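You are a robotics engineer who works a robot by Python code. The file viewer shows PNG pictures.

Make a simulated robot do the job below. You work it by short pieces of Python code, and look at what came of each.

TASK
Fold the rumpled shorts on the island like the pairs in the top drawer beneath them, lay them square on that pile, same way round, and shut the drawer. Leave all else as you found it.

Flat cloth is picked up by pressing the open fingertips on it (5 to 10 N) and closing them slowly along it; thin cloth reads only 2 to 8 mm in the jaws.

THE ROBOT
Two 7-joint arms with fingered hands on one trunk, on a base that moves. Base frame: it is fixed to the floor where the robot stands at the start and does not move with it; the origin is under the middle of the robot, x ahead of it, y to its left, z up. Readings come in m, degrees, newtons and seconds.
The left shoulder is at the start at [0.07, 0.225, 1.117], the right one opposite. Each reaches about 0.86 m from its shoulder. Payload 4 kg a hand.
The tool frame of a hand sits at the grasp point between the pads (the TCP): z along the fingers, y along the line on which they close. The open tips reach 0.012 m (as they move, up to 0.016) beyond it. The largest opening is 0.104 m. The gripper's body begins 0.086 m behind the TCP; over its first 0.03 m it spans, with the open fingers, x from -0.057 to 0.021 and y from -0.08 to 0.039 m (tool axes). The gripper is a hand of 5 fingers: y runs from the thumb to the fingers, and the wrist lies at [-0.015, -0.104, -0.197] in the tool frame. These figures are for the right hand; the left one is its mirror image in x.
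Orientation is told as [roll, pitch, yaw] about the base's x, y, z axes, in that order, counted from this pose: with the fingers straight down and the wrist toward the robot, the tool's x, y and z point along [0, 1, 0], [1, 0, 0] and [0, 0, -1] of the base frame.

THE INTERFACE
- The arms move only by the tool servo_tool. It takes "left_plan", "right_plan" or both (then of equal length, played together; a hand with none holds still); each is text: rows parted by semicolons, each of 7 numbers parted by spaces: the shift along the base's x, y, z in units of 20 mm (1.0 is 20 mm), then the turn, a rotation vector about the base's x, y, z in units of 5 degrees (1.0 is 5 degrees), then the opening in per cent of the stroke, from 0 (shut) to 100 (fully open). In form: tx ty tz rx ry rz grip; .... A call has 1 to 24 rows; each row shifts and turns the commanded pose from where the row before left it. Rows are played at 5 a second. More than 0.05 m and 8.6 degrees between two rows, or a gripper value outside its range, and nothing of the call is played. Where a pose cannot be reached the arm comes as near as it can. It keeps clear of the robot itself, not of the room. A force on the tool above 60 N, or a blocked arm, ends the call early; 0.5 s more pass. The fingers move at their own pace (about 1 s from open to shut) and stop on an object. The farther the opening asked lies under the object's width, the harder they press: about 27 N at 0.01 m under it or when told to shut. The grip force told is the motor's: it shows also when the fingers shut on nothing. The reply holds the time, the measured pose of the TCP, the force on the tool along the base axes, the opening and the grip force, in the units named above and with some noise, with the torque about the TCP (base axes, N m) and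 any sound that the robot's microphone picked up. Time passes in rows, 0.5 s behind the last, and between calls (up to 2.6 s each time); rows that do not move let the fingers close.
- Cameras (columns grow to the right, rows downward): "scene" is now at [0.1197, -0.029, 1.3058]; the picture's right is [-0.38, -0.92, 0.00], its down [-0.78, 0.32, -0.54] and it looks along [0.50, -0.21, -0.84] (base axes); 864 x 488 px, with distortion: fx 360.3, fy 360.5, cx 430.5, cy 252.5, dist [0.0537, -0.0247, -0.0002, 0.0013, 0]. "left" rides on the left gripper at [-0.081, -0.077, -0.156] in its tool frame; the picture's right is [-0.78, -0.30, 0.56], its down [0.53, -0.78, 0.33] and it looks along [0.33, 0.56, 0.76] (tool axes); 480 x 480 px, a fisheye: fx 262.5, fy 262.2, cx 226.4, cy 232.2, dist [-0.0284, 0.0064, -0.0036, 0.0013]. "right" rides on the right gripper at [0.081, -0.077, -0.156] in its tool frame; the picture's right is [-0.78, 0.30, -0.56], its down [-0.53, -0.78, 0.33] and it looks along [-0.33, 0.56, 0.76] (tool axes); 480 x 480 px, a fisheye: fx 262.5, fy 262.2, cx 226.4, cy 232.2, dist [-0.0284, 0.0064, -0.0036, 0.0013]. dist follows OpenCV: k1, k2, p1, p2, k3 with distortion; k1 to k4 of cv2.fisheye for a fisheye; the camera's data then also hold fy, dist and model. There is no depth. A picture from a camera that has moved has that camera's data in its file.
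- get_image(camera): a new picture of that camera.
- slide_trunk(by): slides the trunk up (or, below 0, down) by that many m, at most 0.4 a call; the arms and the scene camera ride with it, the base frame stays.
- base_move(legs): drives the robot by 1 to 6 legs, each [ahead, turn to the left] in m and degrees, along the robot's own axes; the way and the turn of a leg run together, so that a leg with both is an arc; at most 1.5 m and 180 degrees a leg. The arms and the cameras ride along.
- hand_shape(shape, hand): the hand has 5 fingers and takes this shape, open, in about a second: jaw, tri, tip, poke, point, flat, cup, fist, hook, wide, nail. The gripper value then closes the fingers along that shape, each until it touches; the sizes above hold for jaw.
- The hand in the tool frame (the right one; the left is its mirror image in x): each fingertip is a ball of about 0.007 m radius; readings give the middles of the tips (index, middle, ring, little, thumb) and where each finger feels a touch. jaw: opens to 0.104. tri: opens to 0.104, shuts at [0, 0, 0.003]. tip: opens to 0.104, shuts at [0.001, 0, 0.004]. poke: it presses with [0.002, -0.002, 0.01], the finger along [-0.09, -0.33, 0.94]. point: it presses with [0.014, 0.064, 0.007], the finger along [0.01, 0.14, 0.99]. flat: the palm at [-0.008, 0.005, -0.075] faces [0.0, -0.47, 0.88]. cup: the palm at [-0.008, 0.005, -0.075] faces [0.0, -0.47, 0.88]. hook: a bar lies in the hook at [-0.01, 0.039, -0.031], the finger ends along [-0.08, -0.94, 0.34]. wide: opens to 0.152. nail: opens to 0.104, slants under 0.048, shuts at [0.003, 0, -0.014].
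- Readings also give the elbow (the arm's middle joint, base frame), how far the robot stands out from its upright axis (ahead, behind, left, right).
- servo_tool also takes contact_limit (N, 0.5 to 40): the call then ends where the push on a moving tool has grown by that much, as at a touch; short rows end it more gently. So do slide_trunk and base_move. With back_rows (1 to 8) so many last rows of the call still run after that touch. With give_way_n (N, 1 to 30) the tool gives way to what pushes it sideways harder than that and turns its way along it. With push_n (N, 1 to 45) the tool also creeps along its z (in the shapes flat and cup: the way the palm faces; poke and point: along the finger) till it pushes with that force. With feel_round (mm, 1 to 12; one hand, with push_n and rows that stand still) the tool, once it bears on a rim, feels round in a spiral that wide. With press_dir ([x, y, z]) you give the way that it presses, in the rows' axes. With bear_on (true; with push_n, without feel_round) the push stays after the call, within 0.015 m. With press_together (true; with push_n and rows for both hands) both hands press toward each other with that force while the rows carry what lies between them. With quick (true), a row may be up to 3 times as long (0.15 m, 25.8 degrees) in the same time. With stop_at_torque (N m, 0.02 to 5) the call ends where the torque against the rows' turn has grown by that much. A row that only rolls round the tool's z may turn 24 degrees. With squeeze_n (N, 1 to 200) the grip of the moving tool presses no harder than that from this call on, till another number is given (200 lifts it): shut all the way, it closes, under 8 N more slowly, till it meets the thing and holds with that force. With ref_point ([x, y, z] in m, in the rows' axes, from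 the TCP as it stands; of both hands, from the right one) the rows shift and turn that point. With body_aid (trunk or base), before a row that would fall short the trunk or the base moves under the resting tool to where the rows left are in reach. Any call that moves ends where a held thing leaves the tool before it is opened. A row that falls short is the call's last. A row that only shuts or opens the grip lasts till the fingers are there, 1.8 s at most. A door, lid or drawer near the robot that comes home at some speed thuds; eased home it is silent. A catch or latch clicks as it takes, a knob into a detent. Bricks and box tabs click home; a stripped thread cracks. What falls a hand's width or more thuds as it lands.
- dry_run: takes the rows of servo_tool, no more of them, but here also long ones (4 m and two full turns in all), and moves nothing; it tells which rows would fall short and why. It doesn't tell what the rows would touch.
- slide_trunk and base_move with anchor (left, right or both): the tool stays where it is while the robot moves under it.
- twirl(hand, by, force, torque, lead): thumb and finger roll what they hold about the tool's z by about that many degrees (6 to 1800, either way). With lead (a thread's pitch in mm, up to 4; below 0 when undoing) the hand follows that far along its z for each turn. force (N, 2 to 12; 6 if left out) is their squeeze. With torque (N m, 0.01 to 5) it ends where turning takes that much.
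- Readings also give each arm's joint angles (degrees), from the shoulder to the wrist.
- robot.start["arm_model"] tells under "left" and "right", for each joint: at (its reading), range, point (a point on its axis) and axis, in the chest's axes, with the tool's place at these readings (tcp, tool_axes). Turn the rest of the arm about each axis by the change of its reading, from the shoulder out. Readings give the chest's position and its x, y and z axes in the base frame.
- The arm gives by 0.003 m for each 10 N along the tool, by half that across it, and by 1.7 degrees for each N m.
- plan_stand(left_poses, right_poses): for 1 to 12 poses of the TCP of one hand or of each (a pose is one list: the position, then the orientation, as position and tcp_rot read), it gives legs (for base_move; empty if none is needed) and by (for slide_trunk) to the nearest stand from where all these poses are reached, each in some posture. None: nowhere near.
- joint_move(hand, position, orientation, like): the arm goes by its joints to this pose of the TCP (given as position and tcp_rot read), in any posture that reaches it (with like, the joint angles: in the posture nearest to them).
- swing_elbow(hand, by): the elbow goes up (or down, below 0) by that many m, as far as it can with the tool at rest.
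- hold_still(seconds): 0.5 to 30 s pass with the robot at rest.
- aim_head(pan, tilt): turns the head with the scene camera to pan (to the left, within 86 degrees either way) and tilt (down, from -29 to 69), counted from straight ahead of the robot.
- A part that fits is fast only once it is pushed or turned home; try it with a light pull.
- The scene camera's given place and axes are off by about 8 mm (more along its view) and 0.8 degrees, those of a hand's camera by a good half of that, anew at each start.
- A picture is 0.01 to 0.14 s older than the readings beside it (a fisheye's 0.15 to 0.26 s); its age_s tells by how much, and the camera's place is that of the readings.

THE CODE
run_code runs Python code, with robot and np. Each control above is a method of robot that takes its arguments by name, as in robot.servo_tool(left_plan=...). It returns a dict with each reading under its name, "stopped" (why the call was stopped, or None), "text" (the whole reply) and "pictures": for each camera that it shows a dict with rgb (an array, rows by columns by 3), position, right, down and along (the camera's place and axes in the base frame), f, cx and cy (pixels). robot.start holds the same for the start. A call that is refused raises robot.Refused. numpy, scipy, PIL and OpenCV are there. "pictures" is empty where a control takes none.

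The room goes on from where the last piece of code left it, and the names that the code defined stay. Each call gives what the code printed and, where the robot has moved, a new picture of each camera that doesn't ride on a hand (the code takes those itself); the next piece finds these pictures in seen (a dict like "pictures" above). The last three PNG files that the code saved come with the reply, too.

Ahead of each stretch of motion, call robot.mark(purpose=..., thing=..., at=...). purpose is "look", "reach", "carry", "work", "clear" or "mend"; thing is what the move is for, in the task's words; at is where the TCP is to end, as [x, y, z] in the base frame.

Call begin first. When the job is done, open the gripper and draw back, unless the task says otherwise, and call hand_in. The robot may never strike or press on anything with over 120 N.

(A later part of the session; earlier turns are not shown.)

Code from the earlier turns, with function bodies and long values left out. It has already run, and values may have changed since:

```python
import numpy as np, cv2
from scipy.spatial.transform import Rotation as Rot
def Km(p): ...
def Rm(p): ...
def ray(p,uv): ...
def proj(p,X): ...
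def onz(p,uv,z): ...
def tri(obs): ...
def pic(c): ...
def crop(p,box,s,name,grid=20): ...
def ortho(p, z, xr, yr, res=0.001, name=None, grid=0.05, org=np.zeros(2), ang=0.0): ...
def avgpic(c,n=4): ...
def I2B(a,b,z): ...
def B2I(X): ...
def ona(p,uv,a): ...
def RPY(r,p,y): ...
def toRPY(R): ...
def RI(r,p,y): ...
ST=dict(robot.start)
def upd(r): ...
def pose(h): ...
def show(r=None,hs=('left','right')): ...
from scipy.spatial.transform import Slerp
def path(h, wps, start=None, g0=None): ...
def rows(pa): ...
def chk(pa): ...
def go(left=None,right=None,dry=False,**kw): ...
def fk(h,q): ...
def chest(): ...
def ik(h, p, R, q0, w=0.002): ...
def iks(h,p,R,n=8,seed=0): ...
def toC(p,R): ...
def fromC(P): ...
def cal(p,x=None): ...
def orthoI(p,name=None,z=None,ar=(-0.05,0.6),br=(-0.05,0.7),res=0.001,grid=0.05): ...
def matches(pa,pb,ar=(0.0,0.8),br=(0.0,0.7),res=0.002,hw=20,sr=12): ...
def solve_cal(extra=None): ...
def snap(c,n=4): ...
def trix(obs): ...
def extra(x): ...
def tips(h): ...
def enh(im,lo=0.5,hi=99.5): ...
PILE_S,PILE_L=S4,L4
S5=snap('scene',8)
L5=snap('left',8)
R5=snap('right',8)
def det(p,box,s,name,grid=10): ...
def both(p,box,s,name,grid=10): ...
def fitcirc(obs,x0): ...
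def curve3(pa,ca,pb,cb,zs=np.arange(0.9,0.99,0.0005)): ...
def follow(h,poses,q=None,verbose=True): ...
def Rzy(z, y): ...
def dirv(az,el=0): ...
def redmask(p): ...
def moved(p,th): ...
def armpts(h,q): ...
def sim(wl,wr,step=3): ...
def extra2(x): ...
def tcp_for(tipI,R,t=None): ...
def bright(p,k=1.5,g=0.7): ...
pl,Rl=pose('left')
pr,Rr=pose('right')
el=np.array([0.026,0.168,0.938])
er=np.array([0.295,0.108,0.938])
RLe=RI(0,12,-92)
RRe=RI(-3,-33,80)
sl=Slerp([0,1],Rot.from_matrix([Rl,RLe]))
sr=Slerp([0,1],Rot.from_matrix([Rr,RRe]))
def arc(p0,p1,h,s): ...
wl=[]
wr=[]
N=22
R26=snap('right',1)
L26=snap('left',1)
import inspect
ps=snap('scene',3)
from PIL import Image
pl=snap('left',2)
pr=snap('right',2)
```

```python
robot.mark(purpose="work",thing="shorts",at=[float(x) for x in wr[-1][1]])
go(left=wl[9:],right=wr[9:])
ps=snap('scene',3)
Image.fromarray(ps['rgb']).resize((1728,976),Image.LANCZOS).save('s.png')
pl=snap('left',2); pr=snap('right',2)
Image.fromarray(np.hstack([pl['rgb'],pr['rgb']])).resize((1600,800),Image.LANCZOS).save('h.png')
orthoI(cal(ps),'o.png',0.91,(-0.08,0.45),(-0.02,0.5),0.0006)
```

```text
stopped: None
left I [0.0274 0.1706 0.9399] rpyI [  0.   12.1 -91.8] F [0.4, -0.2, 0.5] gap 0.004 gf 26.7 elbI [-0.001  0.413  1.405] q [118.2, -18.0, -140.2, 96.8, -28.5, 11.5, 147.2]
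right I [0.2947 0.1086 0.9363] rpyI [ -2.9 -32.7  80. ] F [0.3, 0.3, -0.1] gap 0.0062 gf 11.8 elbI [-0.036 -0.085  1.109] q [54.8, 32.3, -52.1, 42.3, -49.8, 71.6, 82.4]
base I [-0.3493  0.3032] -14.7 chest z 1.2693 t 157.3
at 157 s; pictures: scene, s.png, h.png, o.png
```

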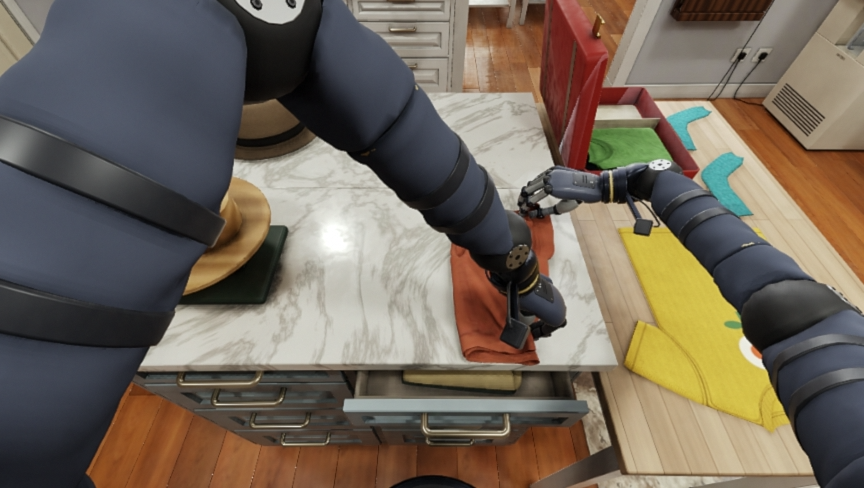

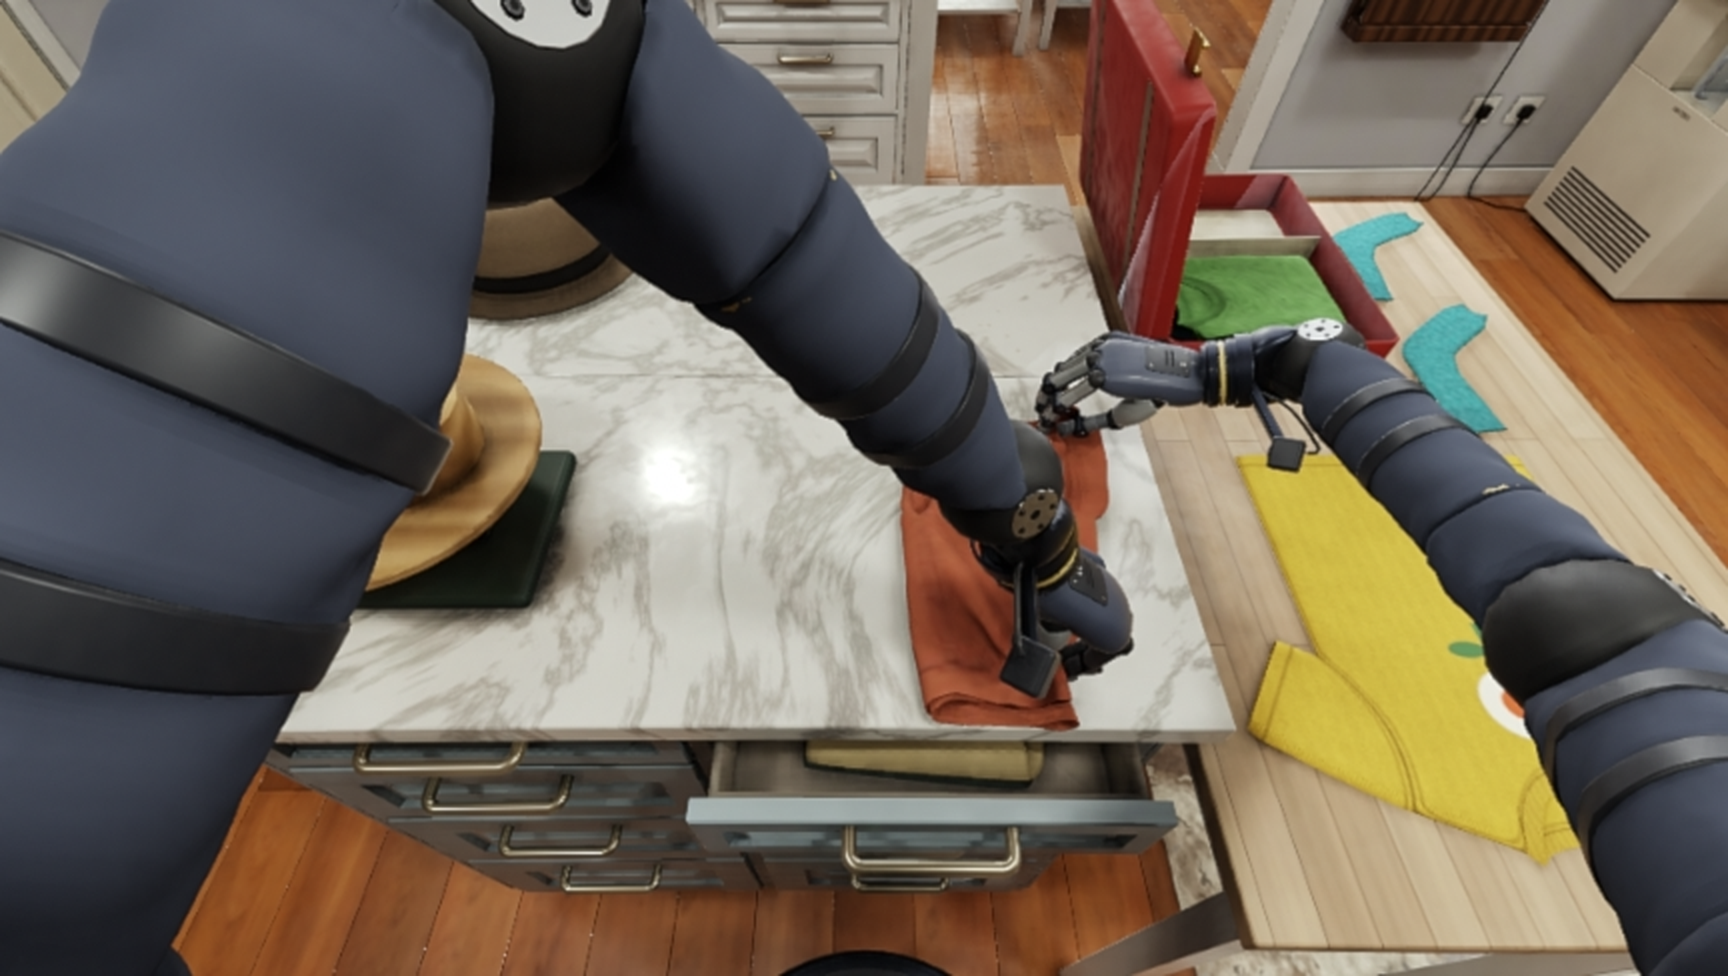

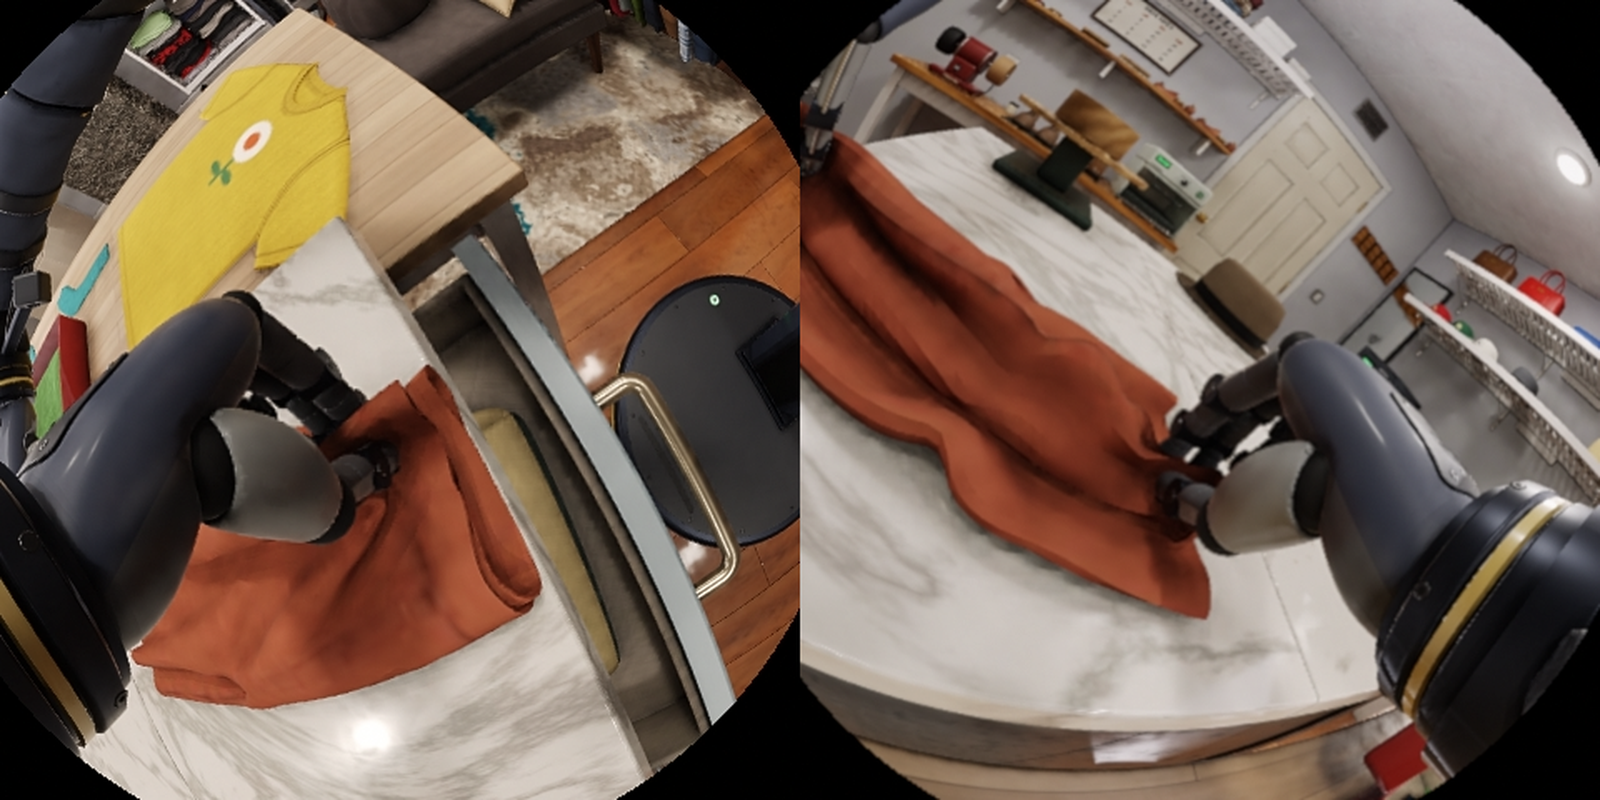

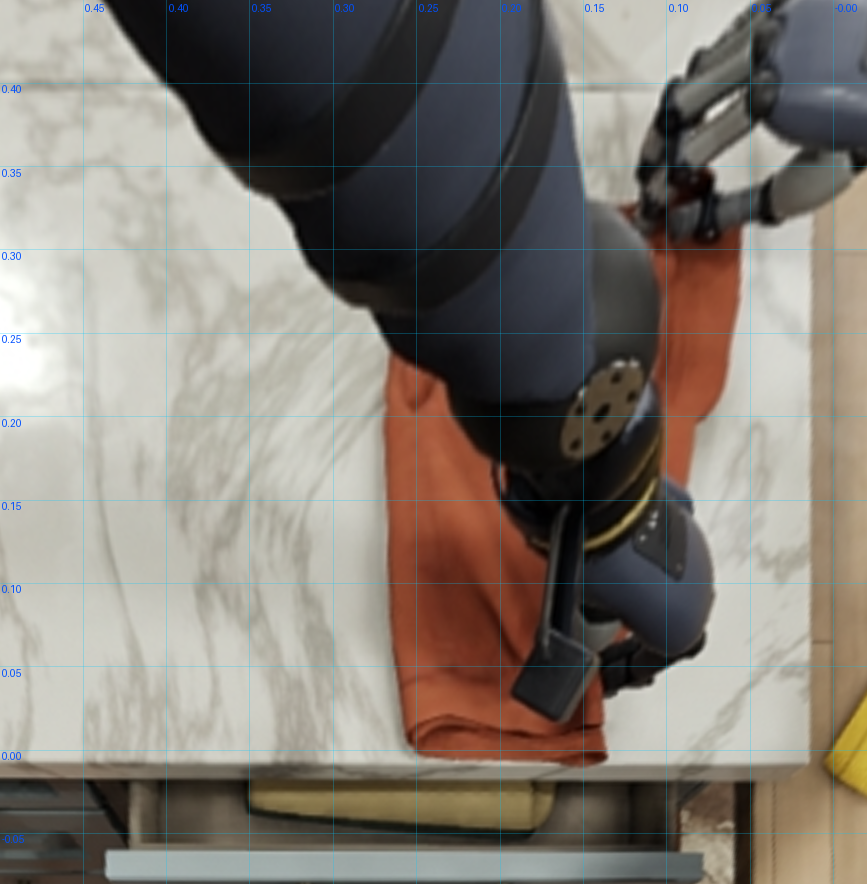

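```python
print(ST.keys() if hasattr(ST,'keys') else ST)
for h in ('left','right'):
    p,R=pose(h); print(h,np.round(B2I(p),4)); print(tips(h))
crop(pl,(150,180,350,440),4,'cl.png',20)
crop(pr,(0,120,280,400),4,'cr.png',20)
orthoI(cal(pl),'ol.png',0.912,(-0.05,0.4),(0.0,0.35),0.0005)
```

```text
dict_keys(['stopped', 'text', 'clock', 'left_position', 'left_tcp_rot', 'left_force', 'left_ft_torque', 'left_finger_gap', 'left_grasp_force', 'left_shape', 'left_fingertips', 'left_joint angles', 'left_elbow', 'right_position', 'right_tcp_rot', 'right_force', 'right_ft_torque', 'right_finger_gap', 'right_grasp_force', 'right_shape', 'right_fingertips', 'right_joint angles', 'right_elbow', 'trunk travel left (down, up)', 'robot x, y, heading', 'stands out', 'chest position', 'chest axes', 'head pan, tilt', 'pictures', 'arm_model', "right joints allow a turn about the tool's z of", 'right_touch', 'left_mean force', 'right_mean force', "left joints allow a turn about the tool's z of", 'stopped in row 6 (left hand)', 'stopped in row 5 (right hand)', 'stopped in row 7 (right hand)', 'taken'])
left [0.0274 0.1706 0.9399]
[[ 0.3782 -0.2545  0.9334]
 [ 0.3902 -0.2516  0.9368]
 [ 0.4061 -0.2547  0.9383]
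 [ 0.4197 -0.2642  0.9502]
 [ 0.379  -0.2434  0.9405]]
right [0.2947 0.1086 0.9363]
[[ 0.6232 -0.3592  0.9391]
 [ 0.6388 -0.3662  0.9395]
 [ 0.6509 -0.3793  0.9402]
 [ 0.6611 -0.3909  0.9517]
 [ 0.6221 -0.3743  0.9329]]
at 157 s; pictures: cl.png, cr.png, ol.png
```

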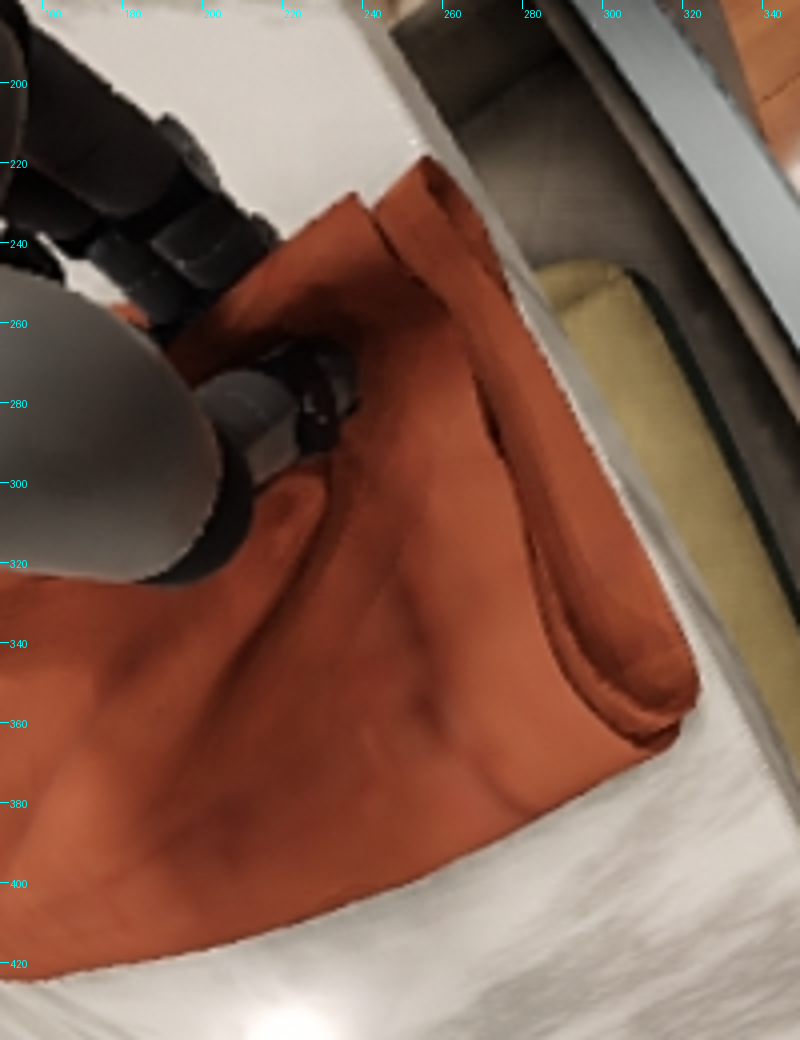

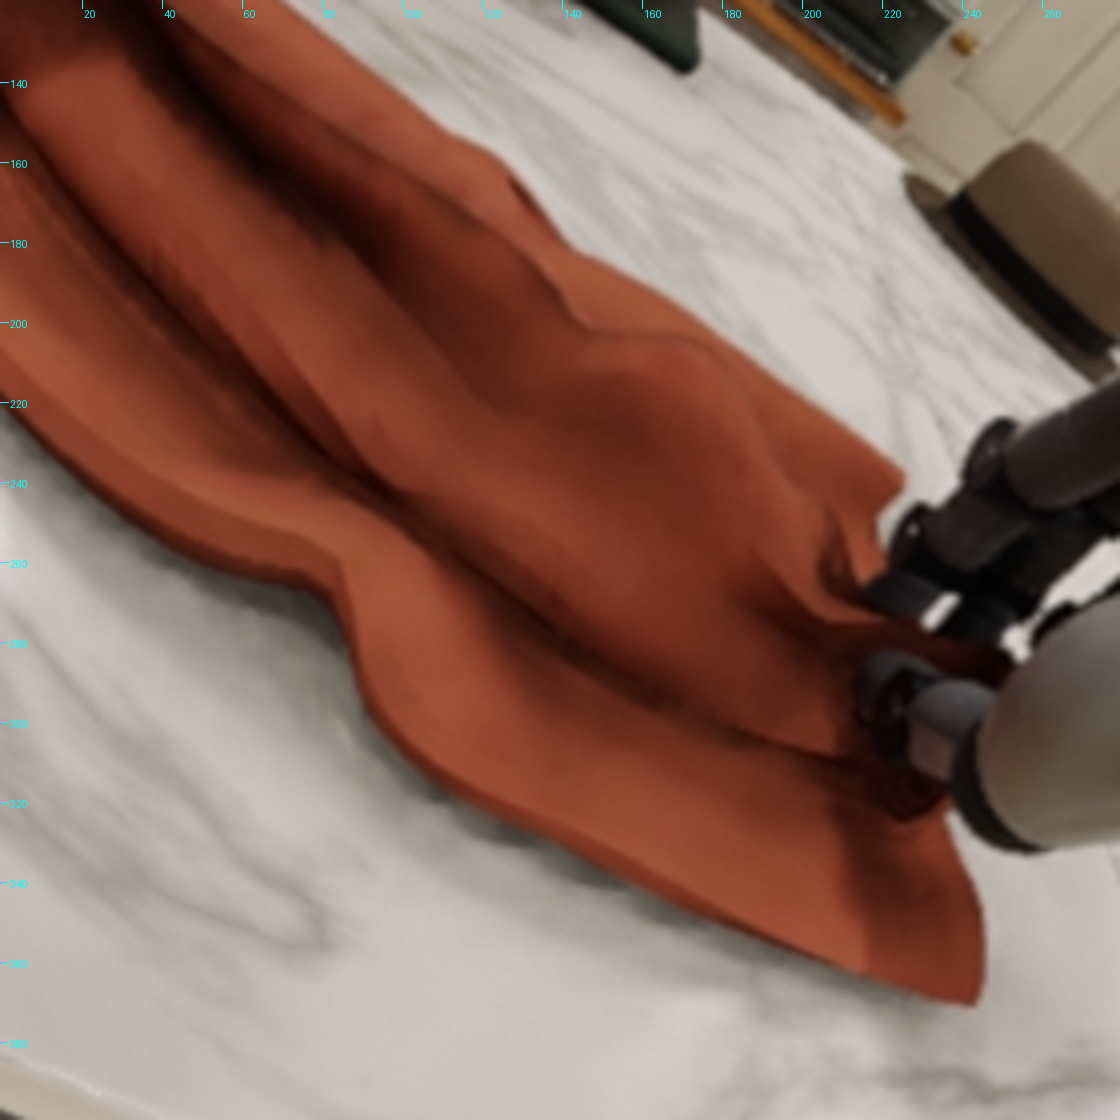

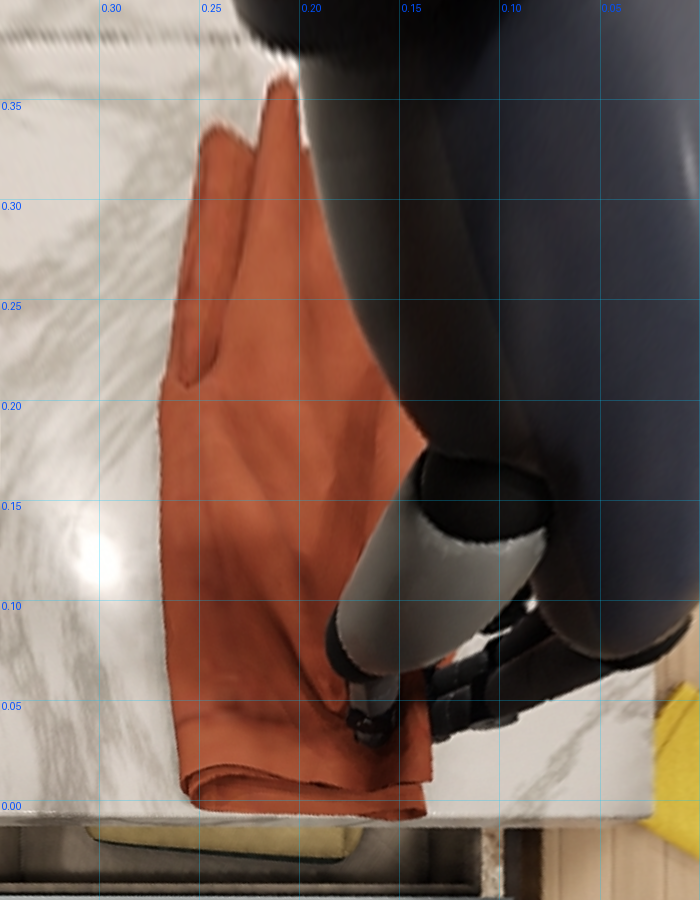

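```python
crop(ps,(440,290,600,380),7,'cs.png',10)
cl_,cr_,cs_=cal(pl),cal(pr),cal(ps)
for nm,c in (('l',cl_),('r',cr_),('s',cs_)): print(nm,np.round(B2I(np.array(c['position'])),3))
orthoI(cr_,'or.png',0.912,(-0.05,0.4),(0.0,0.35),0.0005)
try:
    orthoI(cal(PILE_S),'op.png',0.798,(-0.27,0.1),(0.03,0.47),0.0005)
except Exception as e: print(e)
```

```text
l [-0.05   0.214  1.099]
r [ 0.172 -0.024  1.027]
s [-0.216  0.308  1.473]
at 157 s; pictures: cs.png, or.png, op.png
```

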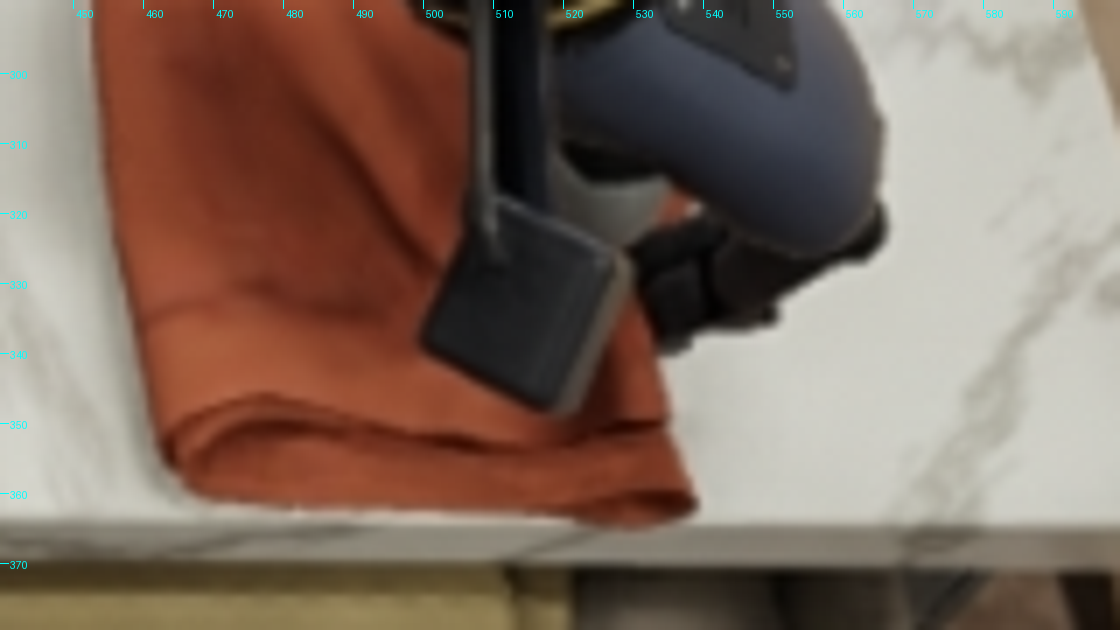

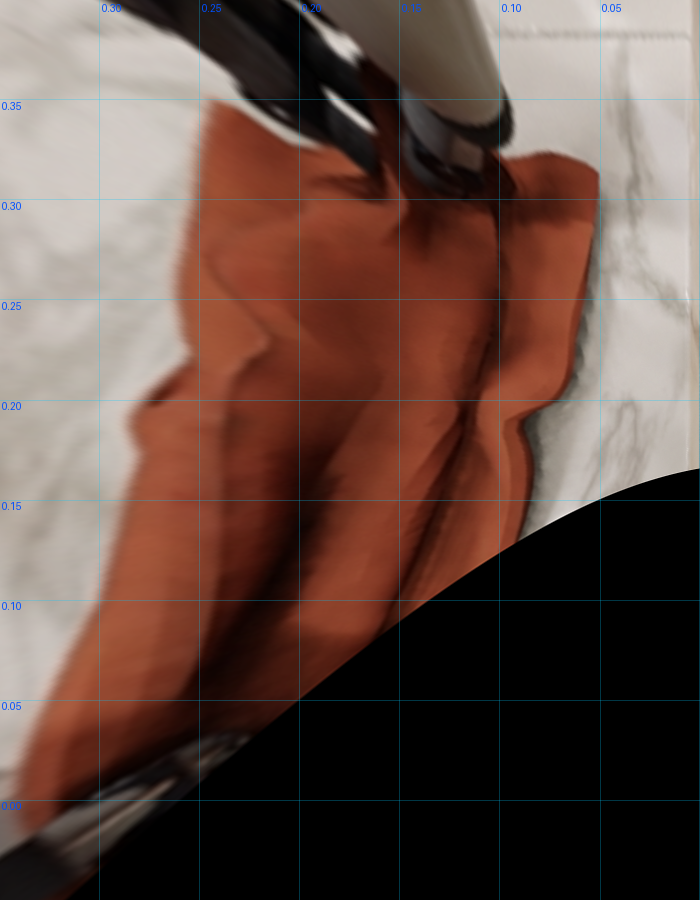

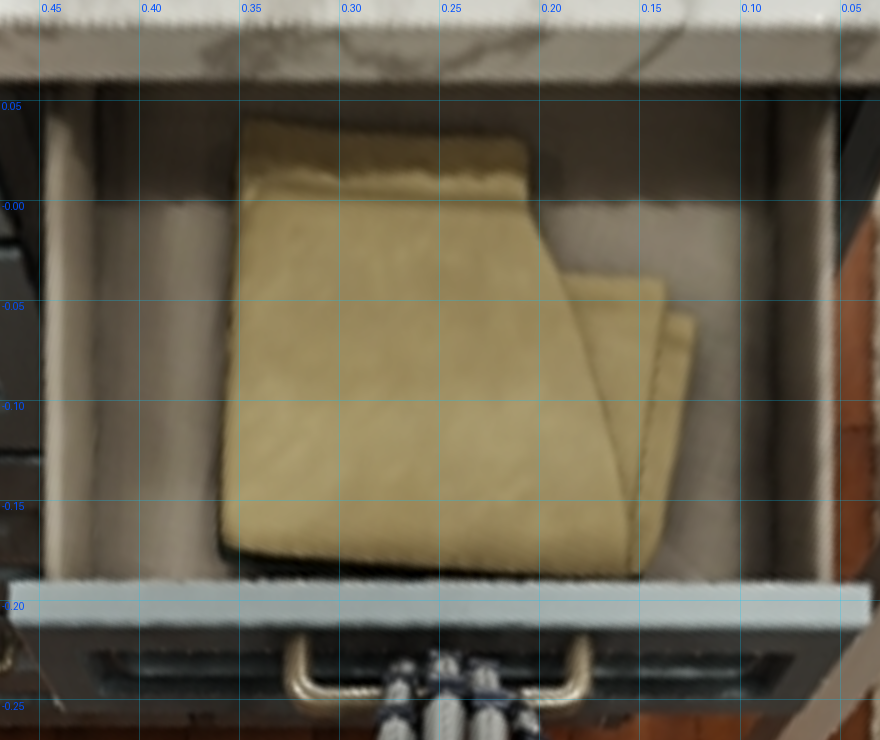

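```python
def T2(*o):
    r=tri(list(o))
    X=r[0] if isinstance(r,tuple) else r
    return np.round(B2I(np.array(X)),4), (r[1:] if isinstance(r,tuple) else None)
print('top corner',T2((cl_,(238,227.5)),(cs_,(534.8,349.5))))
print('low corner',T2((cl_,(257,218.5)),(cs_,(539.3,361.5))))
print('spine waist',T2((cl_,(319,365)),(cs_,(463,354))))
print('top inner hem',np.round(B2I(onz(cl_,(80,400),0.915)),3))
wl=[(4,I2B(0.021,0.166,0.930),RI(0,12,-92),0),(3,I2B(0.021,0.168,0.936),RI(0,10,-92),45),(3,I2B(0.025,0.175,0.99),RI(0,5,-92),45),(10,I2B(0.10,0.40,1.02),RI(0,-15,-70),50)]
print(go(left=wl,dry=True))
```

```text
top corner (array([-0.0051,  0.1541,  0.9592]), ([array([-0.7, -0.1]), array([-0.2,  0.3])],))
low corner (array([-0.009 ,  0.14  ,  0.9209]), ([array([-1.5, -0.7]), array([-0.6,  0.5])],))
spine waist (array([0.0014, 0.2568, 0.9247]), ([array([-0.5,  0.4]), array([0.1, 0.3])],))
top inner hem [[0.36  0.218 0.915]]
{'left': (20, np.float64(0.0386), np.float64(3.0))}
every row is in reach
left fingertips at the last pose, as now bent (base frame): [[0.511, -0.054, 1.019], [0.522, -0.046, 1.019], [0.538, -0.042, 1.02], [0.554, -0.039, 1.033], [0.508, -0.041, 1.021]]
{'stopped': None, 'text': 'every row is in reach\nleft fingertips at the last pose, as now bent (base frame): [[0.511, -0.054, 1.019], [0.522, -0.046, 1.019], [0.538, -0.042, 1.02], [0.554, -0.039, 1.033], [0.508, -0.041, 1.021]]', 'every row is in reach': '', 'left fingertips at the last pose, as now bent (base frame)': [[0.511, -0.054, 1.019], [0.522, -0.046, 1.019], [0.538, -0.042, 1.02], [0.554, -0.039, 1.033], [0.508, -0.041, 1.021]], 'pictures': {}}
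at 157 s; pictures: scene
```

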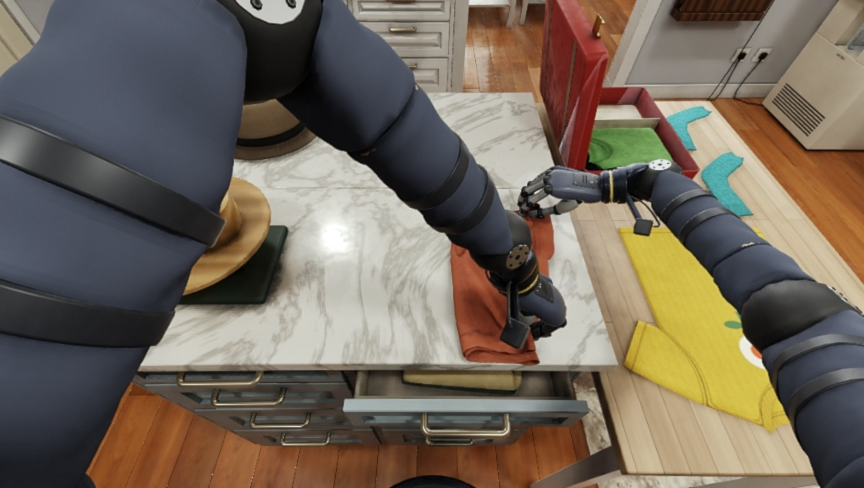

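```python
tgt=I2B(0.035,0.175,1.0)
robot.mark(purpose="clear",thing="shorts",at=[float(x) for x in tgt])
wl=[(4,I2B(0.027,0.160,0.938),RI(0,11,-92),80),(4,tgt,RI(0,4,-90),80)]
go(left=wl)
pl=snap('left',2); pr=snap('right',2)
Image.fromarray(np.hstack([pl['rgb'],pr['rgb']])).resize((1600,800),Image.LANCZOS).save('h.png')
orthoI(cal(pl),'ol.png',0.915,(-0.05,0.4),(0.0,0.35),0.0005)
```

```text
stopped: None
left I [0.035  0.1736 0.9971] rpyI [ -0.3   3.9 -90.5] F [-0.2, -0.2, 0.3] gap 0.0848 gf 0.0 elbI [0.013 0.493 1.418] q [118.7, -4.2, -131.8, 103.3, -47.6, 12.6, 160.5]
right I [0.2951 0.1082 0.9364] rpyI [ -2.9 -33.2  79.9] F [-0.4, -1.2, 0.5] gap 0.0062 gf 12.1 elbI [-0.036 -0.085  1.111] q [54.8, 32.2, -51.9, 41.9, -49.5, 71.9, 82.3]
base I [-0.3493  0.3032] -14.7 chest z 1.2686 t 159.6
at 160 s; pictures: scene, h.png, ol.png
```

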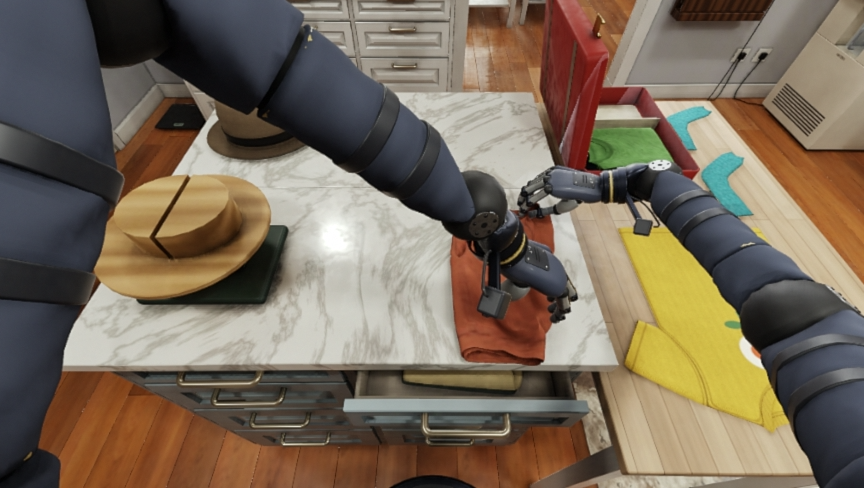

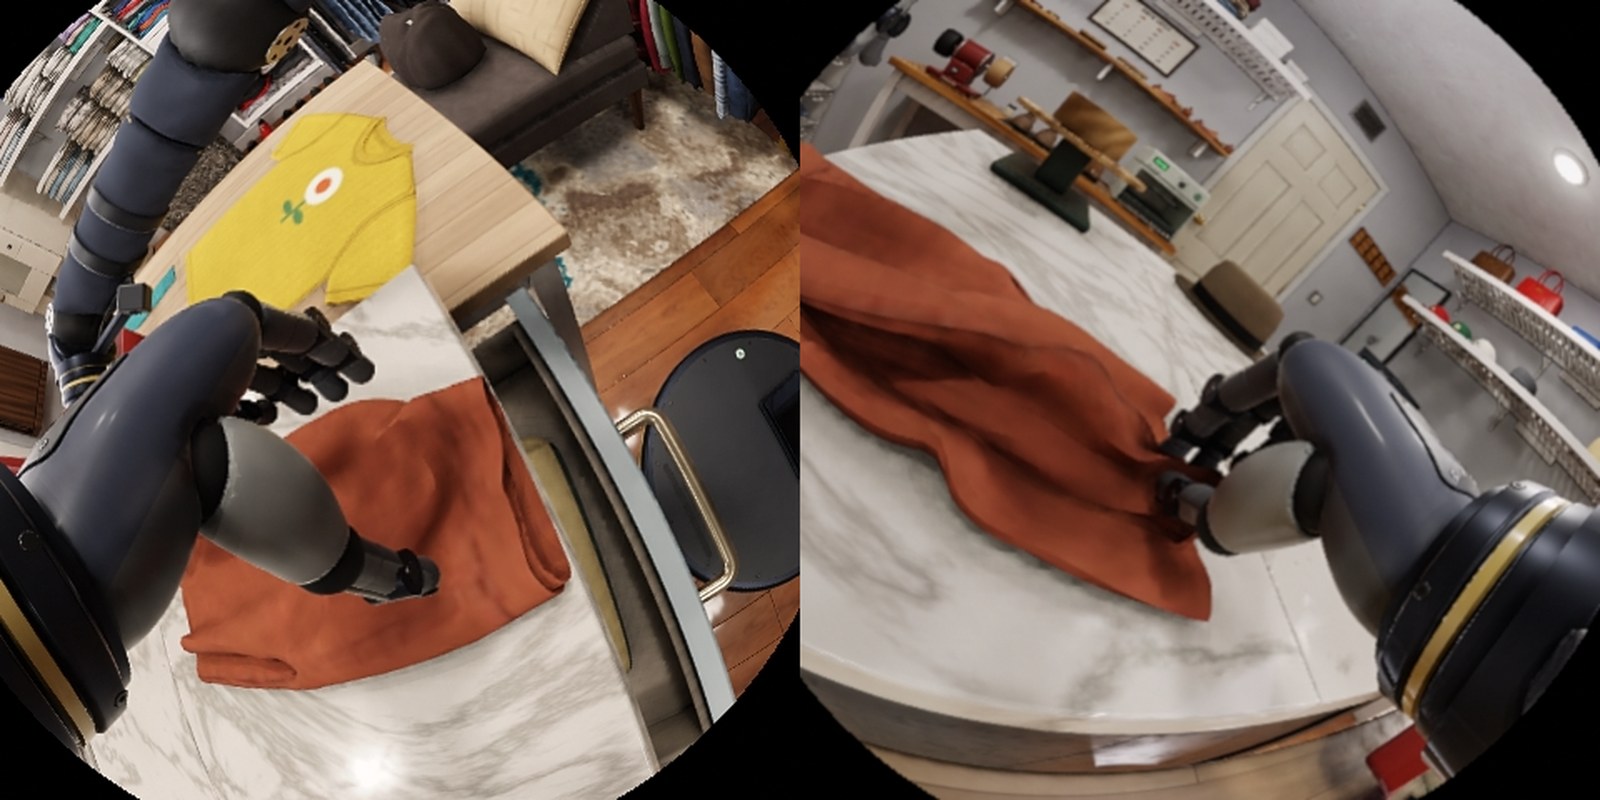

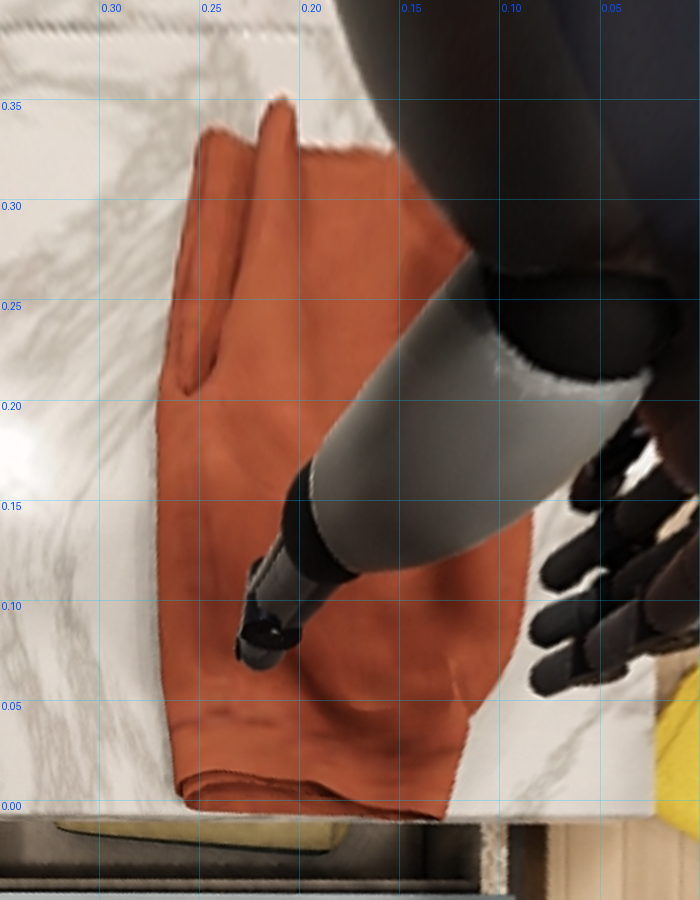

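```python
tgt=I2B(0.14,0.40,1.02)
robot.mark(purpose="clear",thing="shorts",at=[float(x) for x in tgt])
wl=[(10,tgt,RI(0,-15,-60),55)]
print(sim(wl,None) if False else '')
r=go(left=wl,dry=True)
if 'every row is in reach' in r['text']:
    go(left=wl)
ps=snap('scene',4); pl=snap('left',2); pr=snap('right',2)
Image.fromarray(np.hstack([pl['rgb'],pr['rgb']])).resize((1600,800),Image.LANCZOS).save('h.png')
crop(ps,(430,170,610,380),5,'cs.png',10)
orthoI(cal(ps),'o.png',0.915,(-0.05,0.4),(0.0,0.35),0.0005)
```

```text
{'left': (10, np.float64(0.0251), np.float64(3.6))}
every row is in reach
left fingertips at the last pose, as now bent (base frame): [[0.556, -0.096, 1.031], [0.573, -0.092, 1.032], [0.588, -0.087, 1.035], [0.601, -0.077, 1.048], [0.537, -0.003, 1.007]]
stopped: None
left I [0.1402 0.4019 1.0224] rpyI [  0.2 -15.  -59.8] F [0.3, -0.3, 0.3] gap 0.0567 gf 0.2 elbI [-0.057  0.742  1.38 ] q [120.4, 42.3, -145.8, 117.4, -42.3, -1.9, 139.9]
right I [0.2946 0.1088 0.9353] rpyI [ -2.9 -33.2  79.9] F [-0.1, 0.6, -0.5] gap 0.0062 gf 12.1 elbI [-0.039 -0.081  1.112] q [54.8, 32.2, -51.9, 42.0, -49.5, 71.8, 82.3]
base I [-0.3493  0.3032] -14.7 chest z 1.2685 t 162.4
at 162 s; pictures: scene, h.png, cs.png, o.png
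```

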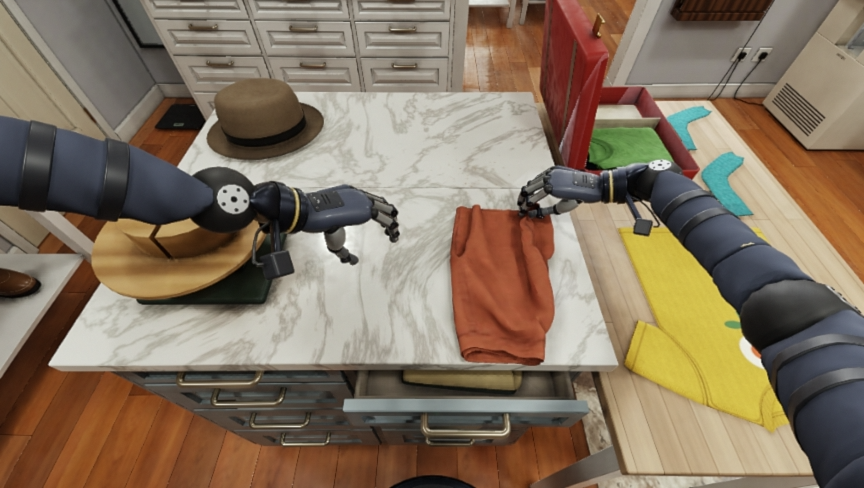

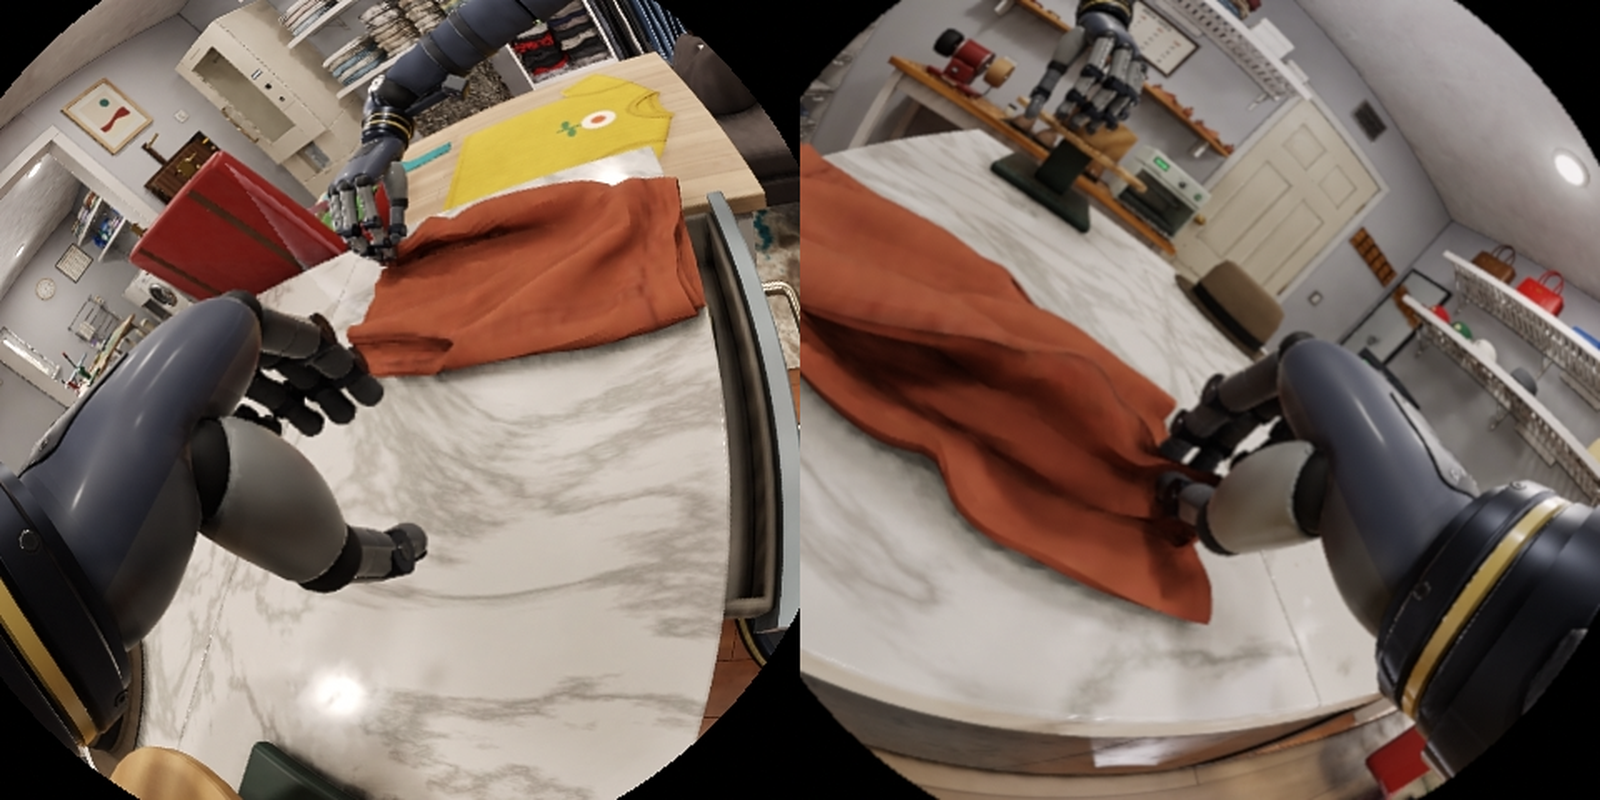

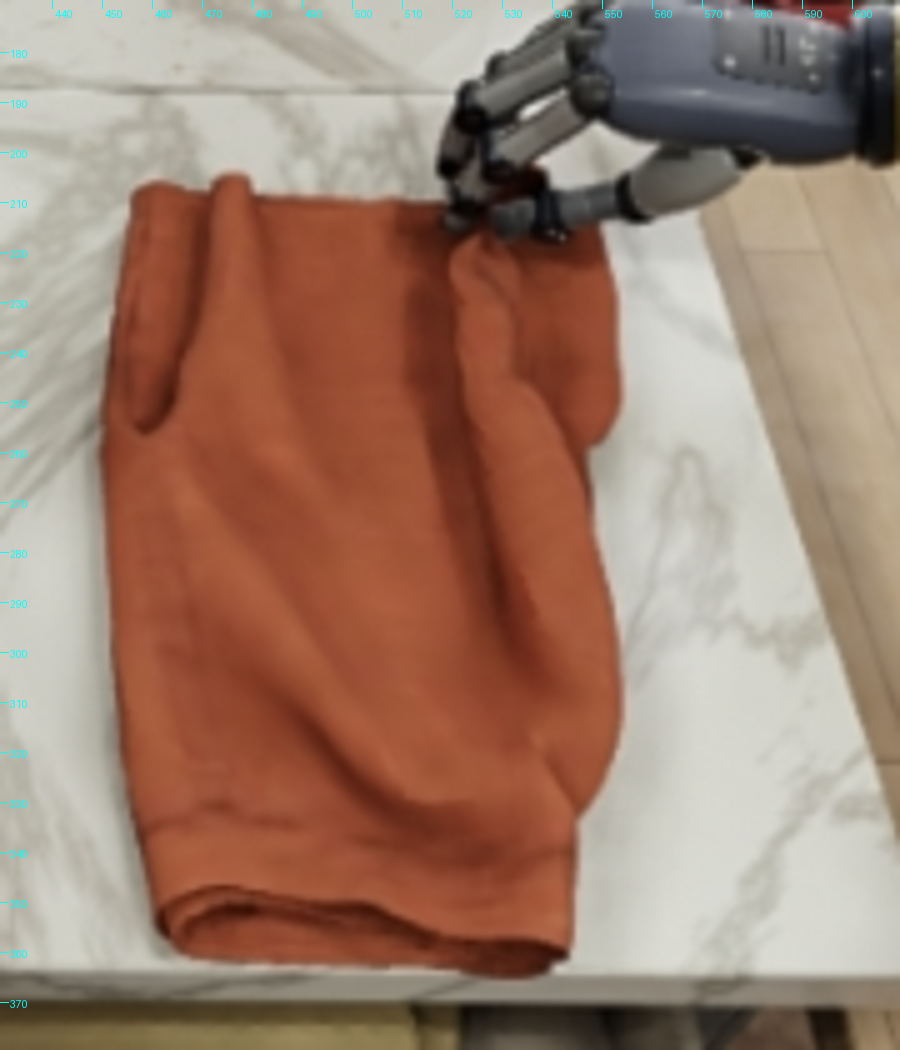

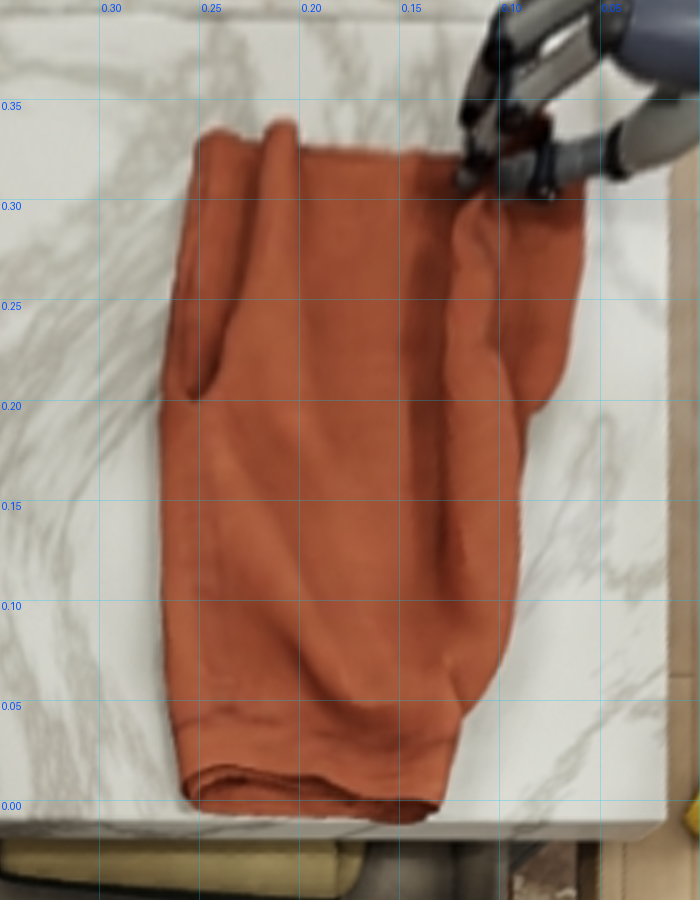

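```python
tgt=I2B(0.28,0.095,1.01)
robot.mark(purpose="clear",thing="shorts",at=[float(x) for x in tgt])
wr=[(4,I2B(0.295,0.104,0.950),RI(-3,-28,80),60),(4,tgt,RI(-2,-28,72),60)]
r=go(right=wr,dry=True)
if 'every row is in reach' in r['text']:
    go(right=wr)
ps=snap('scene',4); pl=snap('left',2); pr=snap('right',2)
Image.fromarray(np.hstack([pl['rgb'],pr['rgb']])).resize((1600,800),Image.LANCZOS).save('h.png')
crop(ps,(430,170,610,380),5,'cs.png',10)
orthoI(cal(ps),'o.png',0.915,(-0.05,0.4),(0.0,0.35),0.0005)
```

```text
{'right': (8, np.float64(0.0208), np.float64(1.9))}
every row is in reach
right fingertips at the last pose, as now bent (base frame): [[0.608, -0.368, 1.012], [0.622, -0.377, 1.013], [0.632, -0.392, 1.013], [0.641, -0.403, 1.026], [0.603, -0.383, 1.007]]
stopped: None
left I [0.1402 0.4023 1.0224] rpyI [  0.2 -15.  -59.8] F [0.4, -0.3, -0.7] gap 0.0568 gf 0.0 elbI [-0.057  0.742  1.38 ] q [120.4, 42.3, -145.8, 117.4, -42.2, -2.0, 140.0]
right I [0.2799 0.0962 1.0108] rpyI [ -1.7 -27.7  72.2] F [0.1, 0.0, -0.6] gap 0.061 gf 0.0 elbI [-0.071 -0.149  1.147] q [56.6, 45.9, -54.9, 68.2, -54.5, 59.0, 105.0]
base I [-0.3493  0.3032] -14.7 chest z 1.2667 t 164.6
at 165 s; pictures: scene, h.png, cs.png, o.png
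```

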